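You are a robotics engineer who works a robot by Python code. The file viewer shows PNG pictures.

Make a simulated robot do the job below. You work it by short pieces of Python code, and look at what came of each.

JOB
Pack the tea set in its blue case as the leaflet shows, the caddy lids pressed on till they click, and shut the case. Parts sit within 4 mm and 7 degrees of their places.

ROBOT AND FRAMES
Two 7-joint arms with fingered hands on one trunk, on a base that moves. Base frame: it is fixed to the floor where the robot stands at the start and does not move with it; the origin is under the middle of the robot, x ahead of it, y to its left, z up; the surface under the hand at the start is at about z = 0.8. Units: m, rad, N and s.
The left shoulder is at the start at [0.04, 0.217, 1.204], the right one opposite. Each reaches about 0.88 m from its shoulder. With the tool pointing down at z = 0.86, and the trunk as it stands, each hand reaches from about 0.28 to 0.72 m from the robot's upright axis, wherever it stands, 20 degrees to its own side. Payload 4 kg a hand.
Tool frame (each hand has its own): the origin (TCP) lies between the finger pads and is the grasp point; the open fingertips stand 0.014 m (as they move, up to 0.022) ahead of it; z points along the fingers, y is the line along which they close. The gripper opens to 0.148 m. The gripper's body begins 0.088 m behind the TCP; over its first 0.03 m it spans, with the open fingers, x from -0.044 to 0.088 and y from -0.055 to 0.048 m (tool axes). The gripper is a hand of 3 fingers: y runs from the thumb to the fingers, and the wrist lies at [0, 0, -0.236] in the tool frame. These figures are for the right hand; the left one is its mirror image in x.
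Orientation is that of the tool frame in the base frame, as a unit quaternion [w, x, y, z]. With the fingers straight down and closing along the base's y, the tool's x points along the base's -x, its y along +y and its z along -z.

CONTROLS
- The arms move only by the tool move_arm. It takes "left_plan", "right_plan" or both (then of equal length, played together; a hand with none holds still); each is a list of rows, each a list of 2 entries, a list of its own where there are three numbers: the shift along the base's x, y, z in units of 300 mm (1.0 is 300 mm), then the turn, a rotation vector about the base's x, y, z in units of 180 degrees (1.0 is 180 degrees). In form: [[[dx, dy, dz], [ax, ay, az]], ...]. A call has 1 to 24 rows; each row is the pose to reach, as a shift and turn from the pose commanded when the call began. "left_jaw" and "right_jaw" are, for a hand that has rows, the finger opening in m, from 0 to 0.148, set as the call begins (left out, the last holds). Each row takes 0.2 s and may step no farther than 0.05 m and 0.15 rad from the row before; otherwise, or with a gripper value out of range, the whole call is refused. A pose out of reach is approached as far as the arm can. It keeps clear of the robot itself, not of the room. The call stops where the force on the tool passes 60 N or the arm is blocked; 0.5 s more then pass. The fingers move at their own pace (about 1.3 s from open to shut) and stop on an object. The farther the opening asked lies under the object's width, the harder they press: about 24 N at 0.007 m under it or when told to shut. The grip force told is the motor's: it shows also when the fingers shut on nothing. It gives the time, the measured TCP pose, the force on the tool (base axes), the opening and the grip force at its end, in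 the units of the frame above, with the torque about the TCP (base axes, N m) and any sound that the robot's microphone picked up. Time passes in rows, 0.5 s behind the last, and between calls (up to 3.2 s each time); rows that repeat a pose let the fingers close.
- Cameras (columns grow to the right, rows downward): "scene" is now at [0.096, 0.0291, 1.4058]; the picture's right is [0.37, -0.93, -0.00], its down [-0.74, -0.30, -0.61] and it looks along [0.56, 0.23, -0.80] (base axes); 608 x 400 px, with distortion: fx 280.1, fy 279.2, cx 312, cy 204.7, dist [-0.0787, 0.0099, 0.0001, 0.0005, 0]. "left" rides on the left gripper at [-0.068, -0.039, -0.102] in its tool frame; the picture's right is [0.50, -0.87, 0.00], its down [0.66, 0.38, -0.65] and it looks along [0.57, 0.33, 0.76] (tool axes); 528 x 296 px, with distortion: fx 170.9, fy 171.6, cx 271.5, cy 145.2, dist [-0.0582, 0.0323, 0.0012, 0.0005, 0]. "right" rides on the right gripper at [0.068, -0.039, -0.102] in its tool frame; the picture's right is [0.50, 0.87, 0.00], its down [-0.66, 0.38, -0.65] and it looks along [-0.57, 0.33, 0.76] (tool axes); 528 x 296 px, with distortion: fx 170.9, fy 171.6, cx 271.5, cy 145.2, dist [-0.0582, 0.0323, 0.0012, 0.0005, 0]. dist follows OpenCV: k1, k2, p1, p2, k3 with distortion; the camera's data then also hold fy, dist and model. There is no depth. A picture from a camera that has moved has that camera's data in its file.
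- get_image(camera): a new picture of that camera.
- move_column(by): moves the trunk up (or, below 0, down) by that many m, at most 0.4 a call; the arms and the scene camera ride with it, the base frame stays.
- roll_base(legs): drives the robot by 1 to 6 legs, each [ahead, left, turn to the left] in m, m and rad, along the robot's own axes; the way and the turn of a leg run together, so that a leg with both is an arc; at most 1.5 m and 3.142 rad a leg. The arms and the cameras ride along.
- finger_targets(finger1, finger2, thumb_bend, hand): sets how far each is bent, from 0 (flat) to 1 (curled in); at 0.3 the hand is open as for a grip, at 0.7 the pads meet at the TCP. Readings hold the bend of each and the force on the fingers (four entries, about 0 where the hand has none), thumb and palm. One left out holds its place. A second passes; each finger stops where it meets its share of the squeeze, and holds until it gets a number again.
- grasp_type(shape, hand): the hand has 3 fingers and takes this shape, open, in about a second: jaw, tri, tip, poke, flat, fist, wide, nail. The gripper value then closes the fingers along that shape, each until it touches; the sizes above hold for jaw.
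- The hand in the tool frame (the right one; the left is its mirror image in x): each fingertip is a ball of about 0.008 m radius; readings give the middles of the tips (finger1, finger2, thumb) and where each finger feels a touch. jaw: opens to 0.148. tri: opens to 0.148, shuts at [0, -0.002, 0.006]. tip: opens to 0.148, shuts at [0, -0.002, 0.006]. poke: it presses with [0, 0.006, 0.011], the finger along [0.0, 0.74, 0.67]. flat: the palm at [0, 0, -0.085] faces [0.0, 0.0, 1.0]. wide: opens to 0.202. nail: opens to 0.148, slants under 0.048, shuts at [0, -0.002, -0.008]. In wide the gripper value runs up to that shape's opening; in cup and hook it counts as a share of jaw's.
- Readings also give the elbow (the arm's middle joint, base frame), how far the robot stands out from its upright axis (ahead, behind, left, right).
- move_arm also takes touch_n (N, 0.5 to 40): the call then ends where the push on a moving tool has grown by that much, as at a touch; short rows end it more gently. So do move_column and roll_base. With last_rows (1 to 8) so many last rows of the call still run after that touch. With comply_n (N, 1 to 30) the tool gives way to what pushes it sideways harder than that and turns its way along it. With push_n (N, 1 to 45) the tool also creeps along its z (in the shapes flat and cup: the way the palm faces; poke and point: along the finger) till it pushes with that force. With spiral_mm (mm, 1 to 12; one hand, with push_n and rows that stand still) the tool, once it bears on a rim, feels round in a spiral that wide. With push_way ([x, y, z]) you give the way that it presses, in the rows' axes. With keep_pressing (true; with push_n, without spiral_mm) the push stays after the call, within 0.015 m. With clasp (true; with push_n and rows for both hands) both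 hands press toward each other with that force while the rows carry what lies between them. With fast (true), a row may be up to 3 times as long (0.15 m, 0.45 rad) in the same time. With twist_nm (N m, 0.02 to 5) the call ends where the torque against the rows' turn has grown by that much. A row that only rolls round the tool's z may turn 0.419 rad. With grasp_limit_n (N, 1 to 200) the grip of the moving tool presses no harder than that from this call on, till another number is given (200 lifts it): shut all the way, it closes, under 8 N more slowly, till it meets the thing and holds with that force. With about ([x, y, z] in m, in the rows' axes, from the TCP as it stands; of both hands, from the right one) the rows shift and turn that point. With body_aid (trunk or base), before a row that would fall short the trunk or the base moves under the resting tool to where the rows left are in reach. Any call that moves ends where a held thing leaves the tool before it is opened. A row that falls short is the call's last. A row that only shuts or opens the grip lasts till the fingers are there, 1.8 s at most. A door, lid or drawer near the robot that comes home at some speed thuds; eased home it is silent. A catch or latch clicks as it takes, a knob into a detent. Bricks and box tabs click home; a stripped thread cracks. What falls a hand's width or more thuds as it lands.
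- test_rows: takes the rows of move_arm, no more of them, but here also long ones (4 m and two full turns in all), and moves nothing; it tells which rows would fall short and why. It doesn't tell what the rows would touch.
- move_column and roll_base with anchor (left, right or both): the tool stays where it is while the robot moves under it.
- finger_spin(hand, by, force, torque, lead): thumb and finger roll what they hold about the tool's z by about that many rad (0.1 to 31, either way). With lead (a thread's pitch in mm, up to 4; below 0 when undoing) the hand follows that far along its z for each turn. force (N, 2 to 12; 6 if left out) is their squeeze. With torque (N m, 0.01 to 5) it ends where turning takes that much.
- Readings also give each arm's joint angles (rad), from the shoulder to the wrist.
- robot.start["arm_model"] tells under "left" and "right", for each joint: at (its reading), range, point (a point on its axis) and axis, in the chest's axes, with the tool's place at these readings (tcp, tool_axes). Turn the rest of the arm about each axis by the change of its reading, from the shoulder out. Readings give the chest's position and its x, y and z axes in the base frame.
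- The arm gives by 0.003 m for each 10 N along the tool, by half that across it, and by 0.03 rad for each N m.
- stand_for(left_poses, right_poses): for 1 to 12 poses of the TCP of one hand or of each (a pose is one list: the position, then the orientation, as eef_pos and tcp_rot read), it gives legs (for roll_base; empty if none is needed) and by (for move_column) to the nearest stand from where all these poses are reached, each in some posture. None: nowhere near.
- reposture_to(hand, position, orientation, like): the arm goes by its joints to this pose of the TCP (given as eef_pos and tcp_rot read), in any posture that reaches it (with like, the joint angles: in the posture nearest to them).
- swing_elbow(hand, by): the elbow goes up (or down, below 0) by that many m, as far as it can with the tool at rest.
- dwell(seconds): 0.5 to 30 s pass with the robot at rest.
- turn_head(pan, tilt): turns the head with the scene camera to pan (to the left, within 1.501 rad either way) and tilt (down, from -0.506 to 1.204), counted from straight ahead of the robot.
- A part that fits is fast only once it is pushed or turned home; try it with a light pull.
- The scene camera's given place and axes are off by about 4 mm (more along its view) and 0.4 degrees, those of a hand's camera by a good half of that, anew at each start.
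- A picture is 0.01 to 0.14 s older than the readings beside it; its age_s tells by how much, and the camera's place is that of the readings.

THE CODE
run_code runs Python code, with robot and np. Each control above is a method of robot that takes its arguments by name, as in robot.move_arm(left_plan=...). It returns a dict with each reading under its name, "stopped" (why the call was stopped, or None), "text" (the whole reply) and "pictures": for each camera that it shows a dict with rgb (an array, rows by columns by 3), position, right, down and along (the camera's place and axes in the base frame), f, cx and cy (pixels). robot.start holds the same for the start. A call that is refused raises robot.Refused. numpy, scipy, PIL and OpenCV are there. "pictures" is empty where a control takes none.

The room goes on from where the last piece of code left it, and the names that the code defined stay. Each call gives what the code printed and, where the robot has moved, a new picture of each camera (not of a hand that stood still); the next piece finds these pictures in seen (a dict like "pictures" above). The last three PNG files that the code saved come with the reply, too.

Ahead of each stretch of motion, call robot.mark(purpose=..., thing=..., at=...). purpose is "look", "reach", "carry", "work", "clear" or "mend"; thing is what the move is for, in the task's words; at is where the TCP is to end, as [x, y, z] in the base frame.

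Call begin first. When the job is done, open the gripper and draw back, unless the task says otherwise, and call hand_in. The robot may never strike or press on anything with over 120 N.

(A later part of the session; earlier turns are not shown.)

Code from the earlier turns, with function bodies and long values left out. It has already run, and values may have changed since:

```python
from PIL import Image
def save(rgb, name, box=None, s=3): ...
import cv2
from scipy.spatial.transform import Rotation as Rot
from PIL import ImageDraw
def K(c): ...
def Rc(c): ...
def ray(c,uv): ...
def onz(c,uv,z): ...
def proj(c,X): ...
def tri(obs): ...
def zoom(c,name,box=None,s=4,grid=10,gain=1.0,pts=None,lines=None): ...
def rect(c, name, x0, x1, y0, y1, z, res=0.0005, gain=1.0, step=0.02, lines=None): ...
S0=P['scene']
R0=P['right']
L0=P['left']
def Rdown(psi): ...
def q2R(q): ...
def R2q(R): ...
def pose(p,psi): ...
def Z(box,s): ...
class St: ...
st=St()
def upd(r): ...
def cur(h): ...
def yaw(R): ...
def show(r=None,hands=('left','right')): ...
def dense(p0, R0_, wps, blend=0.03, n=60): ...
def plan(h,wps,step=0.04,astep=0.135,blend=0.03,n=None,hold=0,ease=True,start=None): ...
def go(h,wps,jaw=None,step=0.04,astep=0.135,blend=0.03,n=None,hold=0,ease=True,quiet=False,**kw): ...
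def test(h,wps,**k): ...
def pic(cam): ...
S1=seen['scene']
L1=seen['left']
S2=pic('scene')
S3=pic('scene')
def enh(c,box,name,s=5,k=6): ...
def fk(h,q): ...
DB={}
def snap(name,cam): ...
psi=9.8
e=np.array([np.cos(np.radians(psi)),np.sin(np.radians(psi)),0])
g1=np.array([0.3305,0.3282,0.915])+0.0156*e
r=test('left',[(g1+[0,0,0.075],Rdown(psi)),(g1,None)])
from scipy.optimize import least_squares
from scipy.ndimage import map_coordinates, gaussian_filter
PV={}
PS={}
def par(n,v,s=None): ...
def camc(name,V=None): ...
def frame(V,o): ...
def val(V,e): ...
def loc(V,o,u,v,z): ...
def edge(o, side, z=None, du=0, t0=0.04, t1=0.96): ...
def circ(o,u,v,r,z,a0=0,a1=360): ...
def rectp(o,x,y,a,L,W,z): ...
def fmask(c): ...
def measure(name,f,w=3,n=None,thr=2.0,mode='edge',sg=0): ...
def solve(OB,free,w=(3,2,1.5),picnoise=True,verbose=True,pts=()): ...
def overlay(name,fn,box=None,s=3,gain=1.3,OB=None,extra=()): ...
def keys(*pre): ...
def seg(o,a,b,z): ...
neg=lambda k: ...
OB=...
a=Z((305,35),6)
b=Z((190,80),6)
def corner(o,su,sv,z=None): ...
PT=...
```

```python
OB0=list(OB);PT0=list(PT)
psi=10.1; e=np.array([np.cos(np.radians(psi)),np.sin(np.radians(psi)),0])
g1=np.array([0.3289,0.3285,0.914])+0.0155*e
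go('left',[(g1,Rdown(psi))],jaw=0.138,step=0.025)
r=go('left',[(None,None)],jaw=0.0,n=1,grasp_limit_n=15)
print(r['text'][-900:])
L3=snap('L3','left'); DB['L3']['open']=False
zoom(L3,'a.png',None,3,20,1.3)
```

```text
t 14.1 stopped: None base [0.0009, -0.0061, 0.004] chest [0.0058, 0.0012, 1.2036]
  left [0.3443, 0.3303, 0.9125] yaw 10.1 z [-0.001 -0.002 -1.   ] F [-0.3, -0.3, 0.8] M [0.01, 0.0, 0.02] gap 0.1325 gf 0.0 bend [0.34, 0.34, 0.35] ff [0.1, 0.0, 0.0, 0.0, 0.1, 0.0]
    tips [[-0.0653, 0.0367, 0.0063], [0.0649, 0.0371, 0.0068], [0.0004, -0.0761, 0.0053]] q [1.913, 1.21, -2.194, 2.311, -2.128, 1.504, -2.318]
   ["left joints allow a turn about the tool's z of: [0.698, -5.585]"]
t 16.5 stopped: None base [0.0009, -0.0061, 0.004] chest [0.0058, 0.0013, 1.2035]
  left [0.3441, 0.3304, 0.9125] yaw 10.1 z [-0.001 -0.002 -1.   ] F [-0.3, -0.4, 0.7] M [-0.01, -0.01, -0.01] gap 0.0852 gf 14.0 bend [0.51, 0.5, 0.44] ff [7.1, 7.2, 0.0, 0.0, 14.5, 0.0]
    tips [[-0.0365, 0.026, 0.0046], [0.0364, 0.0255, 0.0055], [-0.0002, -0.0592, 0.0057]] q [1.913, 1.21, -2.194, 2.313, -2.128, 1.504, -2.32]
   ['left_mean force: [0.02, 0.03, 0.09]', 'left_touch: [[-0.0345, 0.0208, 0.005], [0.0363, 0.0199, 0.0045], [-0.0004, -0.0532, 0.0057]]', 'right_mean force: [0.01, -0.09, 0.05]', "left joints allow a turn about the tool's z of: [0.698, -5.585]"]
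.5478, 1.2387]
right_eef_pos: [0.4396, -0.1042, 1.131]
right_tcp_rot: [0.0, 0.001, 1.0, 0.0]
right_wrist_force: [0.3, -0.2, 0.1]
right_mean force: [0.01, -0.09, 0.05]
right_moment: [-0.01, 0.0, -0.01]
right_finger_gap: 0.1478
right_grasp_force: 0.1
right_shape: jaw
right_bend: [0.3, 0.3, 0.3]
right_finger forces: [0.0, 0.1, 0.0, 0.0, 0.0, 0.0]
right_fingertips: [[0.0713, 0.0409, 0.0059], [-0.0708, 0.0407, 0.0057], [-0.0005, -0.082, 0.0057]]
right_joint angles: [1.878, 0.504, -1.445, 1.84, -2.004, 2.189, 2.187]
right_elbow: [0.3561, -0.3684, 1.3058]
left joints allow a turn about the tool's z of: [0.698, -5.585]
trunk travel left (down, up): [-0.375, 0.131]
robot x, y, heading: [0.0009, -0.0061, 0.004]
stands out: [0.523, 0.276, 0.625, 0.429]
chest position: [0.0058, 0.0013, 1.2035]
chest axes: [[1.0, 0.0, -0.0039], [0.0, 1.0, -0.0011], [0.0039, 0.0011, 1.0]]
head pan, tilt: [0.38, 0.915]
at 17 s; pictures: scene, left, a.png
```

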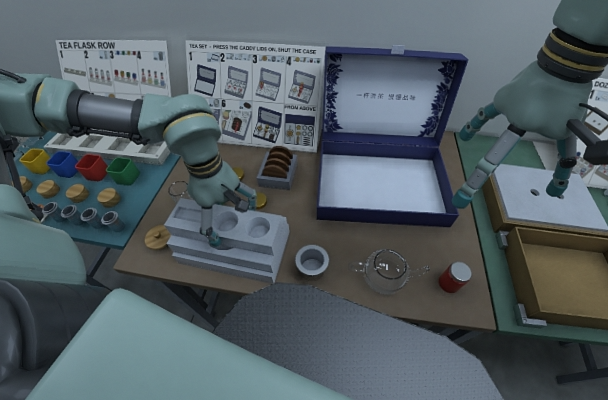

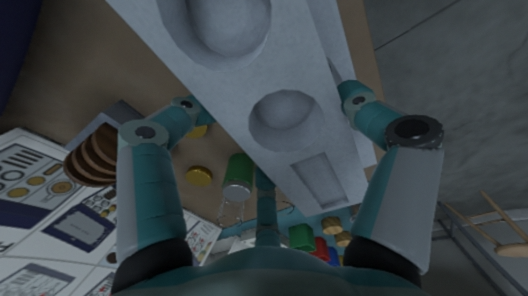

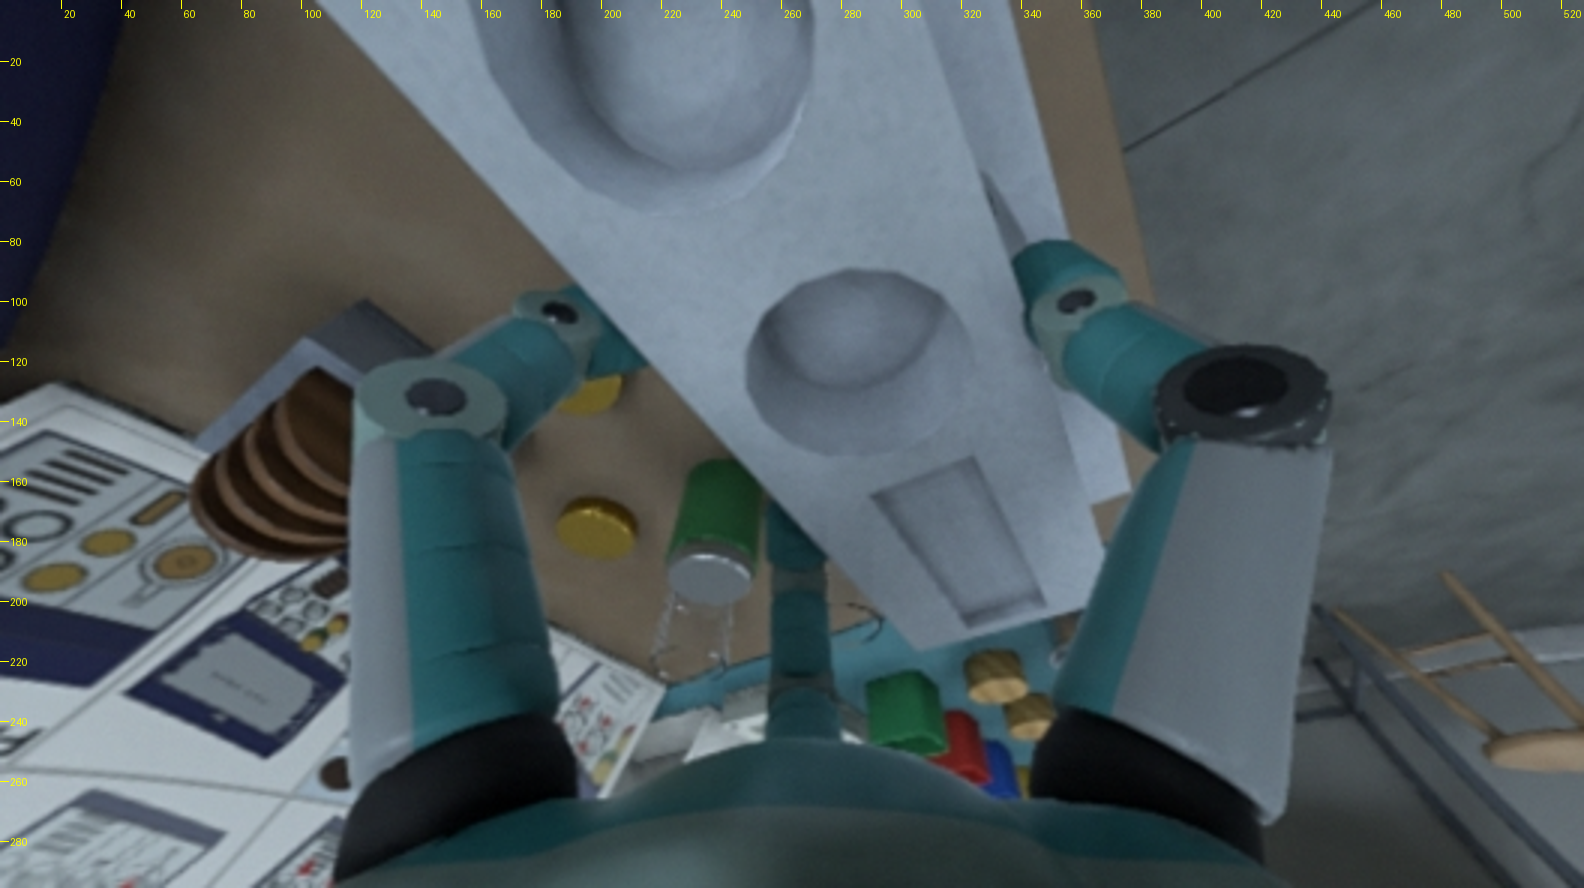

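```python
robot.mark(purpose="carry",thing="caddy insert into the case",at=[0.64,0.06,0.84])
p,R=cur('left')
go('left',[(p+[0,0,0.06],None)],step=0.025)
L4=snap('L4','left'); DB['L4']['open']=False; S5=snap('S5','scene')
r=upd(robot.roll_base(legs=[[0.076,-0.095,0.0]])); show(r)
L5=snap('L5','left'); DB['L5']['open']=False; S6=snap('S6','scene'); R2=snap('R2','right')
print(S6['position'],S6['along'])
overlay('S6','a.png',None,2.6,1.4,OB=[],extra=[edge('case',k) for k in('u+','u-','v+','v-')]+[edge('tab','u-'),edge('i2','u-'),edge('i2','v+')])
overlay('R2','b.png',None,3,1.4,OB=[],extra=[edge('case',k) for k in('u+','u-','v+','v-')]+[edge('tab','u-')])
zoom(S5,'c.png',(130,150,310,300),7,10,1.4)
```

```text
t 18.2 stopped: None base [0.0009, -0.0061, 0.004] chest [0.0058, 0.0013, 1.2035]
  left [0.3434, 0.3328, 0.9751] yaw 10.1 z [-0.001 -0.002 -1.   ] F [-0.2, -0.6, -0.6] M [-0.01, -0.01, 0.01] gap 0.081 gf 14.9 bend [0.53, 0.53, 0.44] ff [8.6, 9.3, 0.0, 0.0, 17.9, 0.0]
    tips [[-0.0318, 0.0248, 0.005], [0.0313, 0.0251, 0.0055], [0.0001, -0.0607, 0.0062]] q [2.066, 1.232, -2.135, 2.327, -2.023, 1.67, -2.426]
   ['left_touch: [[-0.0318, 0.0196, 0.005], [0.0303, 0.0205, 0.0056], [0.0001, -0.0552, 0.004]]', "left joints allow a turn about the tool's z of: [0.524, -5.585]"]
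t 20.4 stopped: None base [0.0747, -0.0877, -0.002] chest [0.0803, -0.0911, 1.202]
  left [0.4193, 0.2378, 0.9731] yaw 10.1 z [-0.001 -0.002 -1.   ] F [-0.5, -0.2, -0.7] M [0.02, 0.0, 0.02] gap 0.0812 gf 14.9 bend [0.53, 0.53, 0.44] ff [9.3, 10.5, 0.1, 0.1, 19.7, 0.0]
    tips [[-0.0323, 0.0241, 0.0047], [0.0319, 0.0244, 0.0049], [0.0001, -0.0611, 0.0045]] q [2.065, 1.23, -2.133, 2.325, -2.023, 1.669, -2.424]
  right [0.5151, -0.1975, 1.1315] yaw 89.9 z [-0.    -0.002 -1.   ] F [0.4, 0.4, 0.1] M [-0.06, -0.01, 0.02] gap 0.1478 gf 0.0 bend [0.3, 0.3, 0.3] ff [0.0, 0.0, 0.0, 0.0, 0.1, 0.0]
    tips [[0.0713, 0.0409, 0.0059], [-0.0708, 0.0407, 0.0057], [-0.0005, -0.082, 0.0057]] q [1.878, 0.504, -1.445, 1.84, -2.004, 2.189, 2.187]
   ['left_touch: [[-0.0318, 0.0187, 0.0047], [0.0323, 0.0187, 0.0046], [-0.0001, -0.0561, 0.0039]]']
[ 0.171  -0.0632  1.4048] [ 0.5638  0.2246 -0.7948]
at 20 s; pictures: scene, right, left, a.png, b.png, c.png
```

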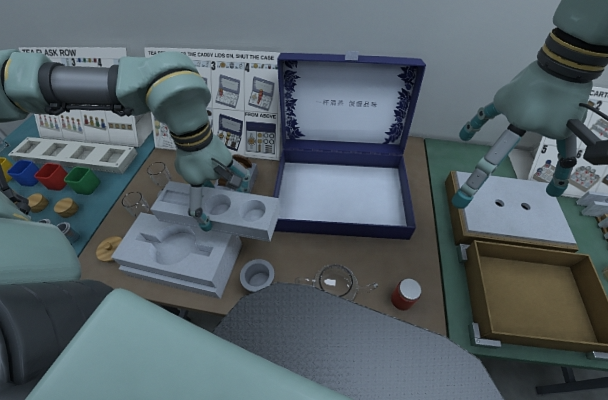

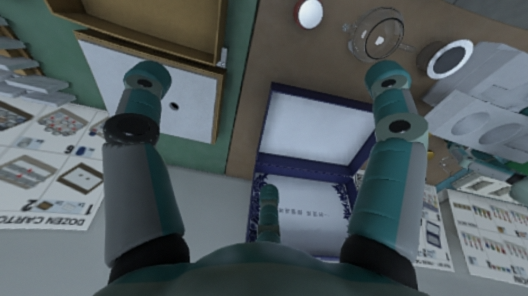

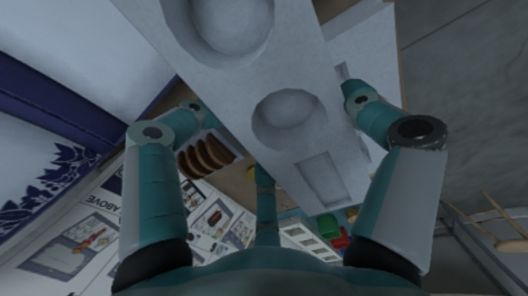

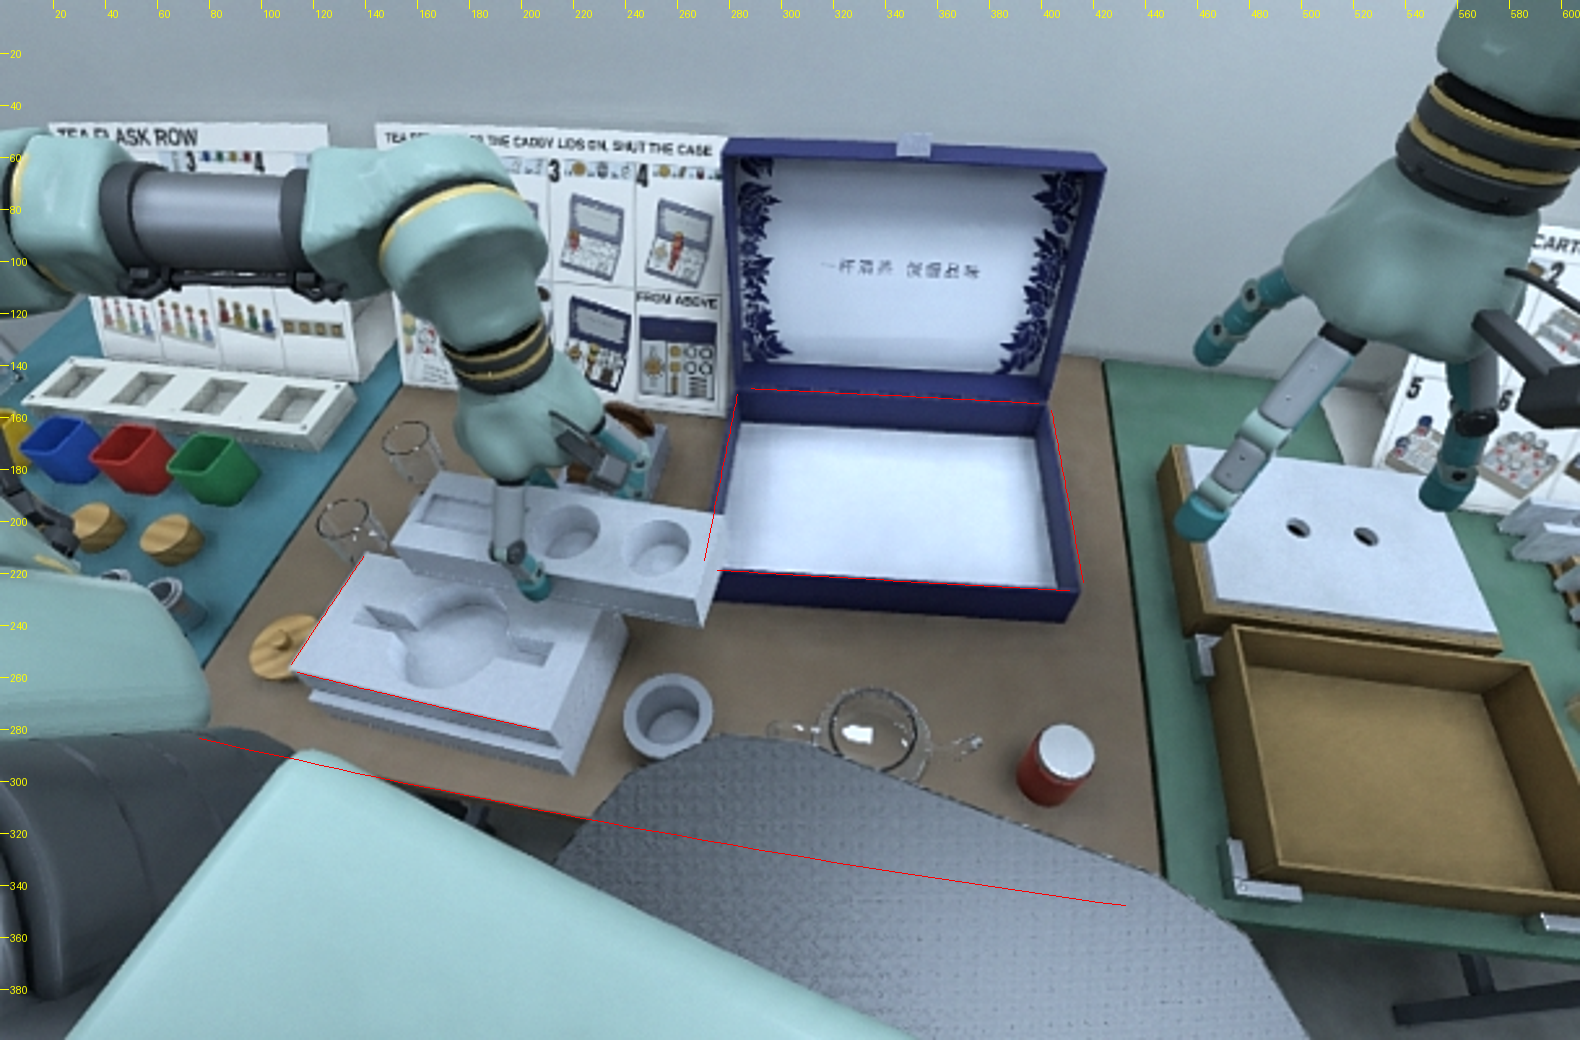

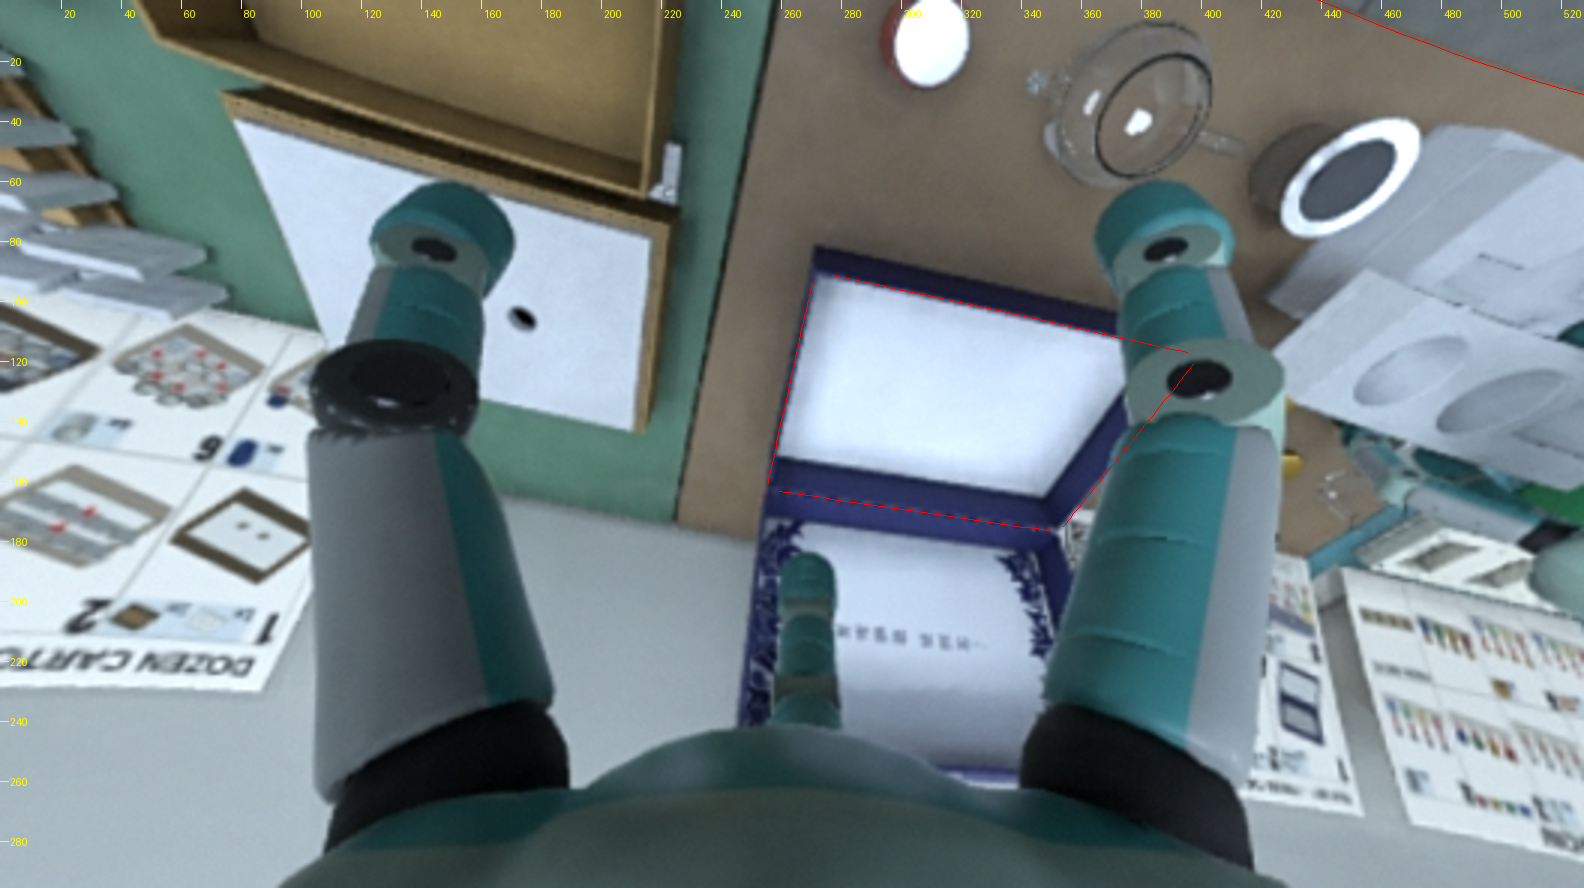

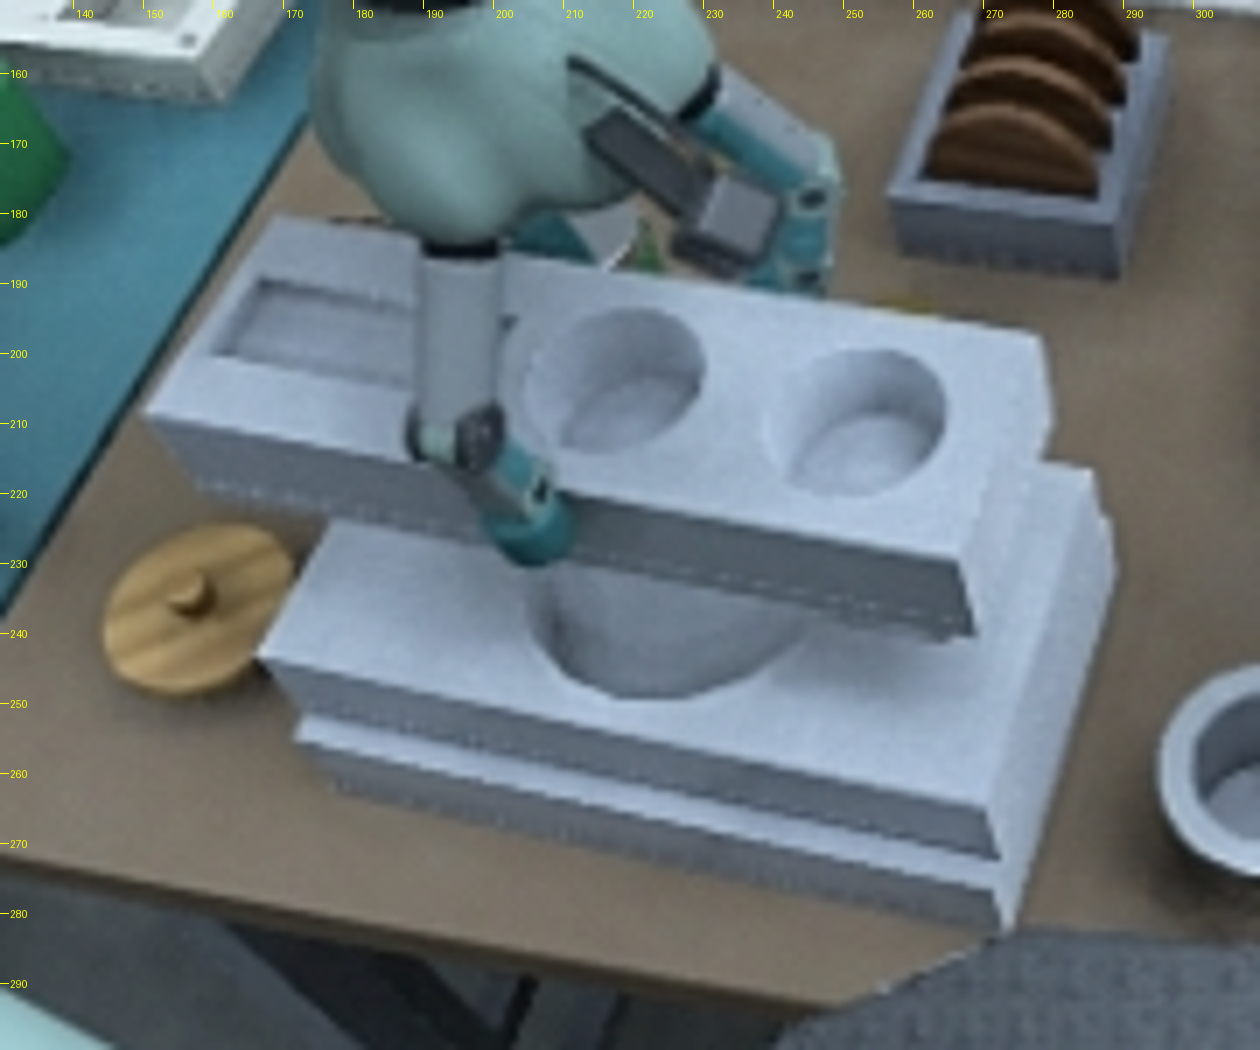

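```python
for nme in ('L2','L3','L4','L5'):
    c=DB[nme];p=np.array(c['r']['left_eef_pos']);R=q2R(c['r']['left_tcp_rot']).as_matrix()
    print(nme,R.T@(c['position']-p),R.T@c['along'],R.T@c['right'])
def toolpose(name,h):
    c=DB[name]; return np.array(c['r'][h+'_eef_pos'],float),q2R(c['r'][h+'_tcp_rot']).as_matrix()
def heldp(o,h,name,centre,a,sig=(0.004,0.03)):
    # object frame (x along a, z up) given in the world at picture name -> parameters in the tool frame
    p,R=toolpose(name,h); t=R.T@(np.array(centre)-p); Ro=R.T@Rot.from_euler('z',a).as_matrix()
    HELD[o]=(h,Ro)
    for i in range(3): par(f'{o}.p{i}',t[i],sig[0]); par(f'{o}.r{i}',0,sig[1])
HELD={}
def heldT(o,V=None):
    V=V or PV; h,Ro=HELD[o]
    return np.array([V[f'{o}.p{i}'] for i in range(3)]),Ro@cv2.Rodrigues(np.array([V[f'{o}.r{i}'] for i in range(3)]))[0]
def inhand(o,name,g,ref=None):
    # g(V,t): points in the object's frame. ref: hand picture taken at the same time (shares its pose noise)
    h=HELD[o][0]; p,R=toolpose(ref or name,h)
    def f(V,t):
        tt,Ro=heldT(o,V); X=(g(V,t)@Ro.T+tt)@R.T+p
        k=ref or name
        if DB[k]['cam']==h:
            c=DB[k]; Rk=c.get('_R',Rc(c)); dR=Rk@cv2.Rodrigues(np.array([V.get(f'{k}.r{i}',0.) for i in range(3)]))[0]@Rk.T
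            X=(X-c['position'])@dR.T+c['position']+np.array([V.get(f'{k}.t{i}',0) for i in range(3)])
        return X
    return f
def oedge(o,side,z=0,t0=0.04,t1=0.96,du=0):
    def g(V,t):
        t=t0+(t1-t0)*t;L=V[o+'.L']/2-du;W=V[o+'.W']/2-du;s=1 if side[1]=='+' else -1;zz=np.full(len(t),val(V,z))
        return np.c_[np.full(len(t),s*L),(2*t-1)*W,zz] if side[0]=='u' else np.c_[(2*t-1)*L,np.full(len(t),s*W),zz]
    return g
def ocirc(u,v,r,z=0,a0=0,a1=360):
    def g(V,t):
        a=np.radians(a0+(a1-a0)*t);rr=val(V,r);return np.c_[val(V,u)+rr*np.cos(a),val(V,v)+rr*np.sin(a),np.full(len(a),val(V,z))]
    return g
heldp('h1','left','L3',[0.3289,0.3285,0.920],np.radians(10.1))
for nme in('L3','L4','L5'): DB[nme]['masks']=[[(340,296),(355,200),(380,140),(335,110),(335,76),(375,76),(445,120),(445,296)],[(110,296),(114,120),(168,92),(195,92),(218,122),(175,150),(195,296)]]; DB[nme].pop('_m',None)
OB1=[]
for nme in('L4','L5'):
    OB1+=[(nme,inhand('h1',nme,g)) for g in(oedge('i1','u+'),oedge('i1','u-'),oedge('i1','v+',t0=0.15),ocirc(0,'i1.h1','i1.hr',0,-170,10))]
for nme,ref in(('S5','L4'),('S6','L5')):
    OB1+=[(nme,inhand('h1',nme,g,ref)) for g in(oedge('i1','u+',t1=0.22),oedge('i1','u+',t0=0.85),oedge('i1','u-',t1=0.4),oedge('i1','u-',t0=0.72),oedge('i1','v+'),ocirc(0,'i1.h1','i1.hr',0,-120,30),ocirc(0,'i1.h2','i1.hr',0,-120,30))]
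OB1+=[('R2',inhand('h1','R2',g,'L5')) for g in(oedge('i1','u+',t0=0.05,t1=0.8),ocirc(0,'i1.h2','i1.hr',0,-120,60),ocirc(0,'i1.h1','i1.hr',0,-120,60))]
# the case: inner floor edges and inner rim edges
par('case.t',0.003,0.0015); par('case.fz',0.804,0.002)
OBc=[]
for s in('S0','S6'):
    OBc+=[(s,edge('case','u+',z='case.fz',du='case.t')),(s,edge('case','v-',z='case.fz',du='case.t',t0=0.35)),(s,edge('case','u-',du='case.t',t0=0.1,t1=0.9))]
OBc+=[('S6',edge('case','v+',z='case.fz',du='case.t',t0=0.5)),('S6',edge('case','u-',z=0.8,t1=0.85)),('S6',edge('case','v-')),('S6',edge('tab','u-',t0=0.62,t1=0.8)),('S6',edge('i2','u-')),('S6',edge('i2','v+')),('S6',edge('i3','u-'))]
for s in('R0','R2'):
    OBc+=[(s,edge('case','u+',z='case.fz',du='case.t')),(s,edge('case','v+',z='case.fz',du='case.t',t0=0.35)),(s,edge('case','u-',du='case.t',t0=0.1,t1=0.75))]
OBc+=[('R2',edge('case','u-',z=0.8,t1=0.75)),('R2',edge('tab','u-',t0=0.2,t1=0.6)),('R2',edge('case','v-',du='case.t',t0=0.1,t1=0.85))]
solve(OB0+OB1+OBc,keys('left','right','scene','i1','i2','i3','case','tab','h1'),w=(2.5,1.5),pts=PT0)
overlay('S6','a.png',(110,130,430,300),4.8,1.5);overlay('L5','b.png',None,3,1.5);overlay('R2','c.png',(230,0,528,200),5,1.5)
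```

```text
L2 [-0.0686 -0.0396 -0.0994] [0.5687 0.3253 0.7555] [ 0.4988 -0.8668 -0.0021]
L3 [-0.0674 -0.0405 -0.1028] [0.5667 0.3249 0.7572] [ 0.4981 -0.8672 -0.0007]
L4 [-0.0689 -0.0399 -0.099 ] [0.5665 0.3253 0.7571] [ 0.499  -0.8666 -0.0012]
L5 [-0.0668 -0.0397 -0.1018] [0.5647 0.3257 0.7583] [ 0.4991 -0.8665  0.0004]
median |res| px by picture: {'L0': 0.08, 'L1': 0.08, 'L2': 0.12, 'L4': 0.52, 'L5': 0.18, 'R0': 0.09, 'R2': 0.09, 'S0': 0.06, 'S1': 0.05, 'S5': 0.07, 'S6': 0.09}
left.t0=1.3(0.6)  left.r0=0.23(0.09)  left.t1=0.7(0.7)  left.r1=0.09(0.11)  left.t2=-1.4(0.8)  left.r2=-0.24(0.10)  right.t0=2.2(1.2)  right.r0=0.18(0.09)  right.t1=3.9(1.1)  right.r1=0.01(0.10)  right.t2=-0.5(1.3)  right.r2=-0.06(0.11)  scene.t0=-4.4(1.2)  scene.r0=-0.62(0.11)  scene.t1=-5.8(1.2)  scene.r1=0.09(0.10)  scene.t2=2.5(1.6)  scene.r2=-0.28(0.10)  i1.x=329.7(0.6)  i1.y=328.5(0.6)  i1.a=10.38(0.12)  i1.L=75.3(0.2)  i1.W=239.0(0.6)  i1.z=919.4(0.6)  i2.x=329.2(0.6)  i2.y=327.6(0.6)  i2.a=10.33(0.13)  i2.L=121.5(0.3)  i2.W=236.5(0.7)  i2.z=881.0(0.7)  i3.x=329.3(9.5)  i3.y=328.6(19.7)  i3.a=10.21(0.14)  i3.L=139.5(17.9)  i3.W=238.0(20.0)  i3.z=840.2(0.8)  case.x=650.1(1.1)  case.y=45.8(1.0)  case.a=18.02(0.12)  case.L=244.5(0.9)  case.W=343.0(0.9)  case.z=857.7(0.6)  tab.z=796.7(0.7)  tab.x=590.2(9.8)  tab.y=221.6(19.5)  tab.a=13.00(0.12)  tab.L=670.8(17.9)  tab.W=877.6(20.0)  i1.h1=-7.4(0.2)  i1.h2=-77.0(0.2)  i1.hr=24.6(0.1)  i1.s0=28.0(10.0)  i1.s1=112.0(0.3)  i1.sw=14.1(10.0)  h1.p0=0.9(0.6)  h1.r0=0.16(0.10)  h1.p1=-15.7(0.6)  h1.r1=0.40(0.19)  h1.p2=-6.3(0.7)  h1.r2=0.84(0.14)  case.t=1.5(0.3)  case.fz=804.4(0.6)
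at 20 s; pictures: a.png, b.png, c.png
```

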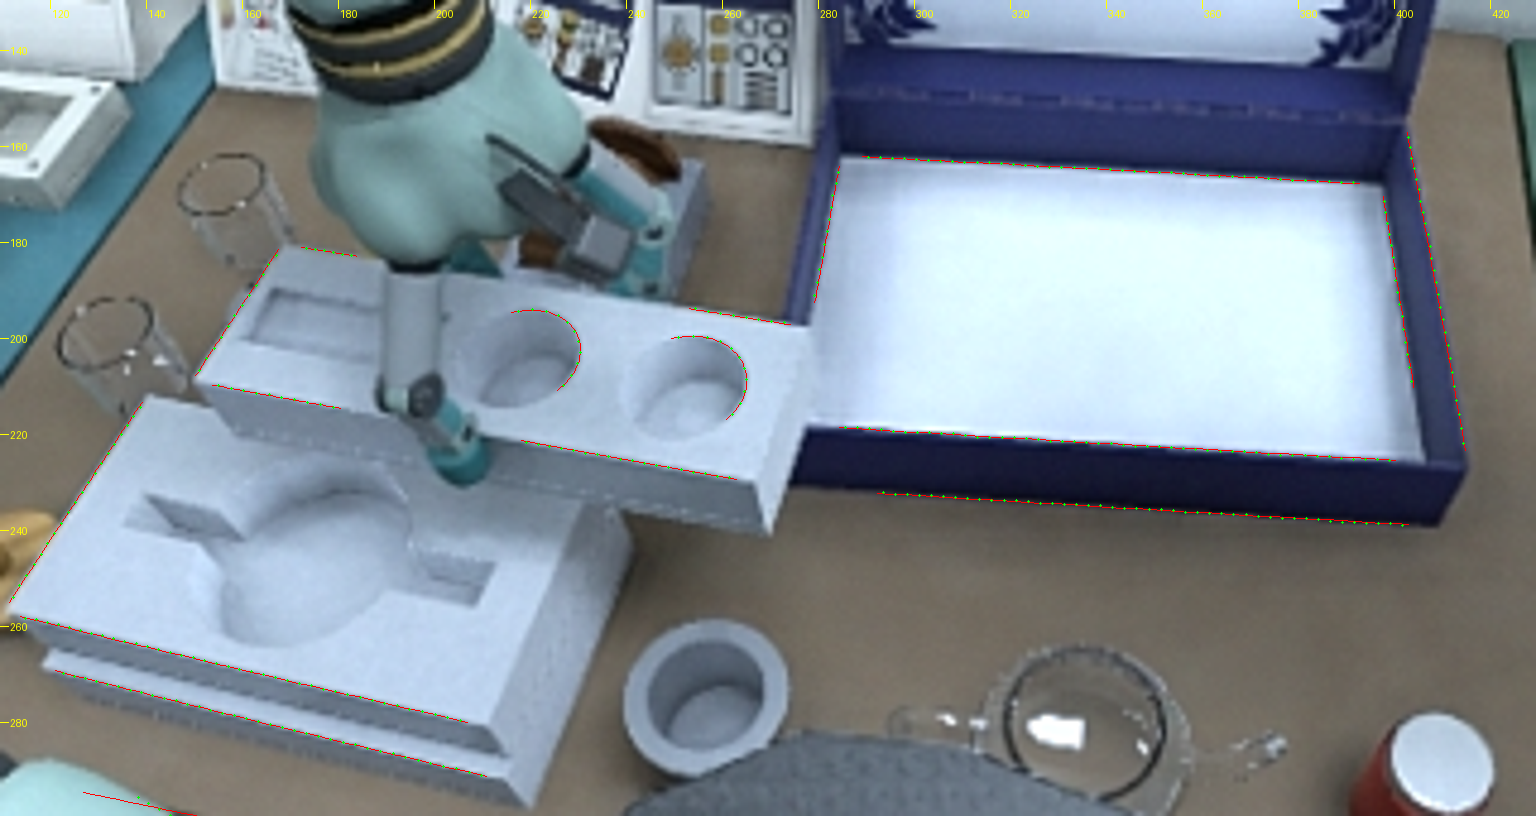

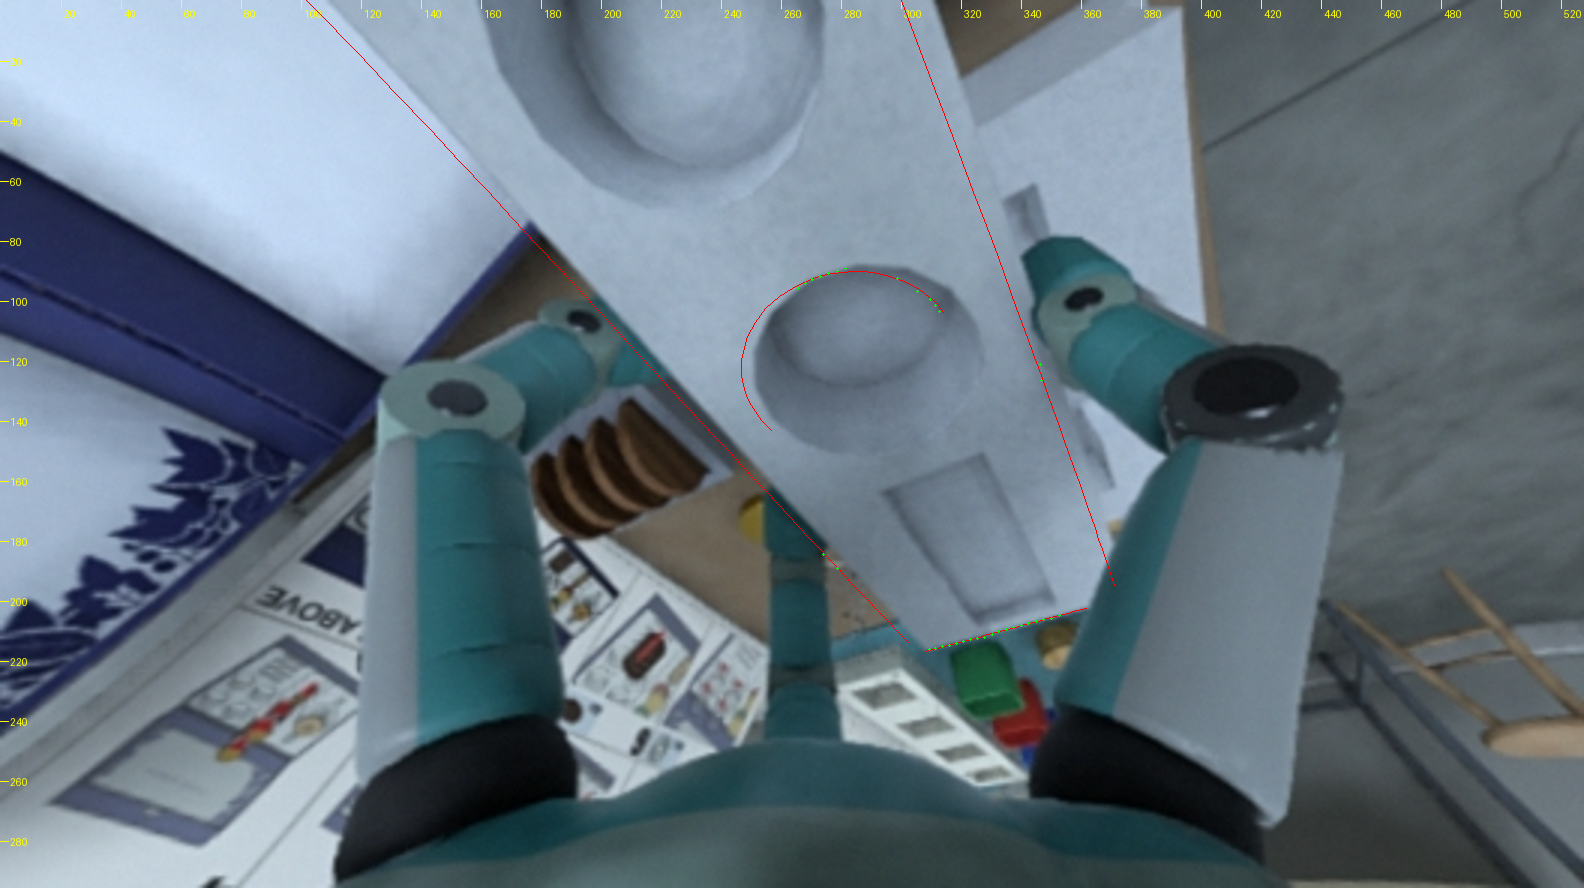

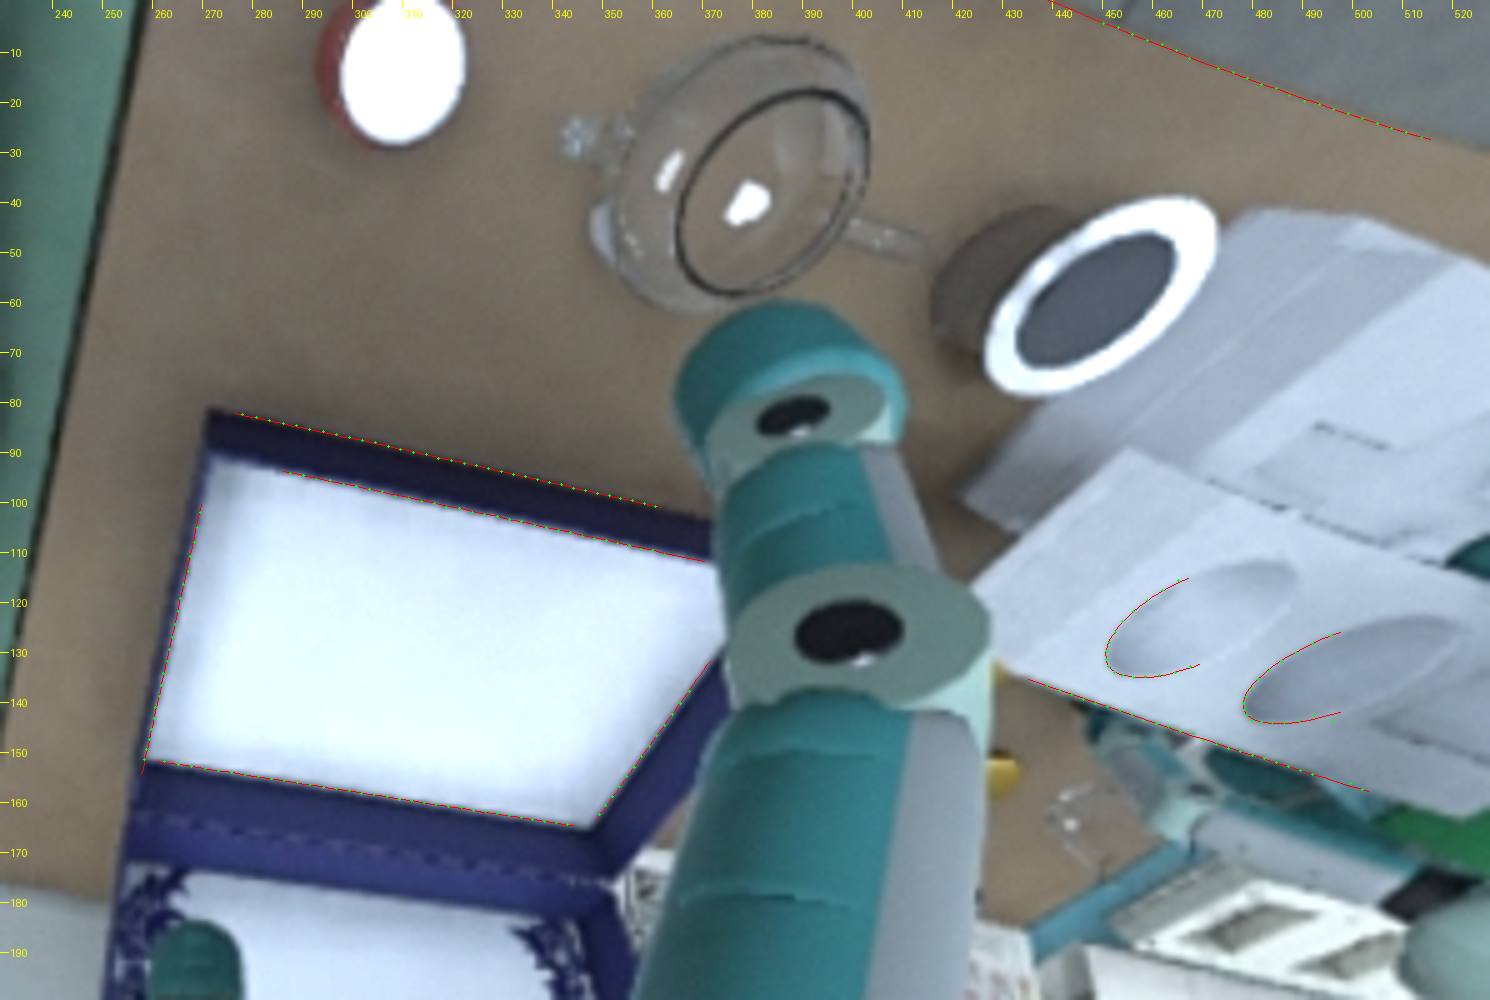

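```python
r=robot.get_image(camera='left'); print({k:v for k,v in r.items() if k!='pictures'}); print({k:v for k,v in r['pictures']['left'].items() if k!='rgb'}); print(DB['L5']['position'])
MNT={}
for h,c in(('left',L0),('right',R0)):
    p=np.array(robot.start[h+'_eef_pos']);R=q2R(robot.start[h+'_tcp_rot']).as_matrix()
    print(h,R.T@(c['position']-p),R.T@Rc(c))
print(open('now.json').read()[:1500])
```

```text
{'stopped': None, 'text': 'taken', 'taken': ''}
{'position': array([0.392 , 0.1652, 1.075 ]), 'right': array([-0.9404,  0.34  ,  0.0003]), 'down': array([0.2584, 0.7142, 0.6505]), 'along': array([ 0.221 ,  0.6118, -0.7595]), 'f': 170.9, 'cx': 271.5, 'cy': 145.2, 'fy': 171.6, 'dist': array([-0.0582,  0.0323,  0.0012,  0.0005,  0.    ]), 'model': 'radial', 'age_s': 0.053}
[0.392  0.1652 1.075 ]
left [-0.0677 -0.0396 -0.101 ] [[ 0.4992  0.6557  0.5664]
 [-0.8665  0.3771  0.3271]
 [ 0.0009 -0.6541  0.7564]]
right [ 0.0661 -0.0395 -0.1017] [[ 0.5005 -0.656  -0.5649]
 [ 0.8657  0.3779  0.3282]
 [-0.0018 -0.6533  0.7571]]
{"scene": "pics/034_scene", "right": "pics/034_right", "left": "pics/034_left"}
at 20 s; pictures: none, as the robot has not moved
```

```python
def mk(t,r,a):
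    r=np.array(r)/np.linalg.norm(r);a=np.array(a)/np.linalg.norm(a);return np.array(t),np.stack([r,np.cross(a,r),a],1)
MNT={'left':mk([-0.0679,-0.0392,-0.1018],[0.5,-0.8660,0],[0.5662,0.3269,0.7567]),'right':mk([0.0679,-0.0392,-0.1018],[0.5,0.8660,0],[-0.5662,0.3269,0.7567])}
def toolpose(name,h=None):
    c=DB[name];t,M=MNT[c['cam']];R=Rc(c)@M.T;return np.array(c['position'])-R@t,R
for k in PV:
    if k.split('.')[0] in DB and k[-3:-1]=='.t': PS[k]=(0,0.0007)
heldp('h1','left','L3',[0.3289,0.3285,0.920],np.radians(10.1)); PV['h1.p1']-=0.002
def mkOB1():
    OB1=[]
    for nme in('L4','L5'):
        OB1+=[(nme,inhand('h1',nme,g)) for g in(oedge('i1','u+'),oedge('i1','u-'),oedge('i1','v+',t0=0.15),ocirc(0,'i1.h1','i1.hr',0,-170,10),ocirc(0,'i1.h2','i1.hr',0,0,180))]
    for nme,ref in(('S5','L4'),('S6','L5')):
        OB1+=[(nme,inhand('h1',nme,g,ref)) for g in(oedge('i1','u+',t1=0.22),oedge('i1','u+',t0=0.85),oedge('i1','u-',t1=0.4),oedge('i1','u-',t0=0.72),oedge('i1','v+'),ocirc(0,'i1.h1','i1.hr',0,-120,30),ocirc(0,'i1.h2','i1.hr',0,-120,30))]
    OB1+=[('R2',inhand('h1','R2',g,'L5')) for g in(oedge('i1','u+',t0=0.05,t1=0.8),ocirc(0,'i1.h2','i1.hr',0,-120,60),ocirc(0,'i1.h1','i1.hr',0,-120,60))]
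    return OB1
OB1=mkOB1()
for k in PV:
    if k.split('.')[0] in DB: PV[k]=0.
solve([o for o in OB1 if o[0][0]=='L'],keys('h1'),w=(7,4,2),picnoise=False)
solve(OB0+OB1+OBc,keys('left','right','scene','i1','i2','i3','case','tab','h1'),w=(3,2,1.5),pts=PT0)
overlay('L5','b.png',None,3,1.5)
```

```text
median |res| px by picture: {'L4': 0.59, 'L5': 0.63}
h1.p0=0.1(0.1)  h1.r0=-0.57(0.05)  h1.p1=-18.3(0.1)  h1.r1=-0.07(0.25)  h1.p2=-8.1(0.1)  h1.r2=0.70(0.05)
median |res| px by picture: {'L0': 0.07, 'L1': 0.06, 'L2': 0.12, 'L4': 0.7, 'L5': 0.37, 'R0': 0.1, 'R2': 0.09, 'S0': 0.07, 'S1': 0.05, 'S5': 0.05, 'S6': 0.08}
left.t0=0.4(0.7)  left.r0=0.12(0.09)  left.t1=0.1(0.8)  left.r1=0.13(0.11)  left.t2=-0.6(0.8)  left.r2=-0.06(0.11)  right.t0=3.7(1.3)  right.r0=0.15(0.10)  right.t1=2.5(1.1)  right.r1=-0.12(0.10)  right.t2=-1.2(1.4)  right.r2=-0.01(0.11)  scene.t0=-5.2(1.3)  scene.r0=-0.55(0.11)  scene.t1=-3.5(1.3)  scene.r1=0.17(0.11)  scene.t2=3.0(1.7)  scene.r2=-0.19(0.11)  i1.x=329.4(0.7)  i1.y=328.7(0.7)  i1.a=10.21(0.13)  i1.L=75.3(0.2)  i1.W=238.7(0.6)  i1.z=918.6(0.7)  i2.x=328.8(0.7)  i2.y=327.8(0.7)  i2.a=10.20(0.13)  i2.L=121.4(0.3)  i2.W=236.2(0.7)  i2.z=880.2(0.7)  i3.x=329.2(9.5)  i3.y=328.1(19.7)  i3.a=10.09(0.14)  i3.L=139.6(17.9)  i3.W=238.0(20.0)  i3.z=839.9(0.8)  case.x=648.9(1.2)  case.y=45.4(1.1)  case.a=17.90(0.13)  case.L=244.6(0.9)  case.W=342.8(1.0)  case.z=857.3(0.6)  tab.z=796.7(0.7)  tab.x=589.6(9.8)  tab.y=222.1(19.6)  tab.a=12.87(0.12)  tab.L=671.1(17.9)  tab.W=877.4(20.0)  i1.h1=-7.4(0.2)  i1.h2=-76.7(0.2)  i1.hr=24.8(0.1)  i1.s0=28.0(10.0)  i1.s1=111.8(0.3)  i1.sw=13.7(10.0)  h1.p0=0.3(0.7)  h1.r0=-0.06(0.09)  h1.p1=-17.4(0.7)  h1.r1=0.59(0.18)  h1.p2=-6.6(0.8)  h1.r2=0.66(0.13)  case.t=1.6(0.3)  case.fz=804.5(0.6)
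at 20 s; pictures: b.png
```

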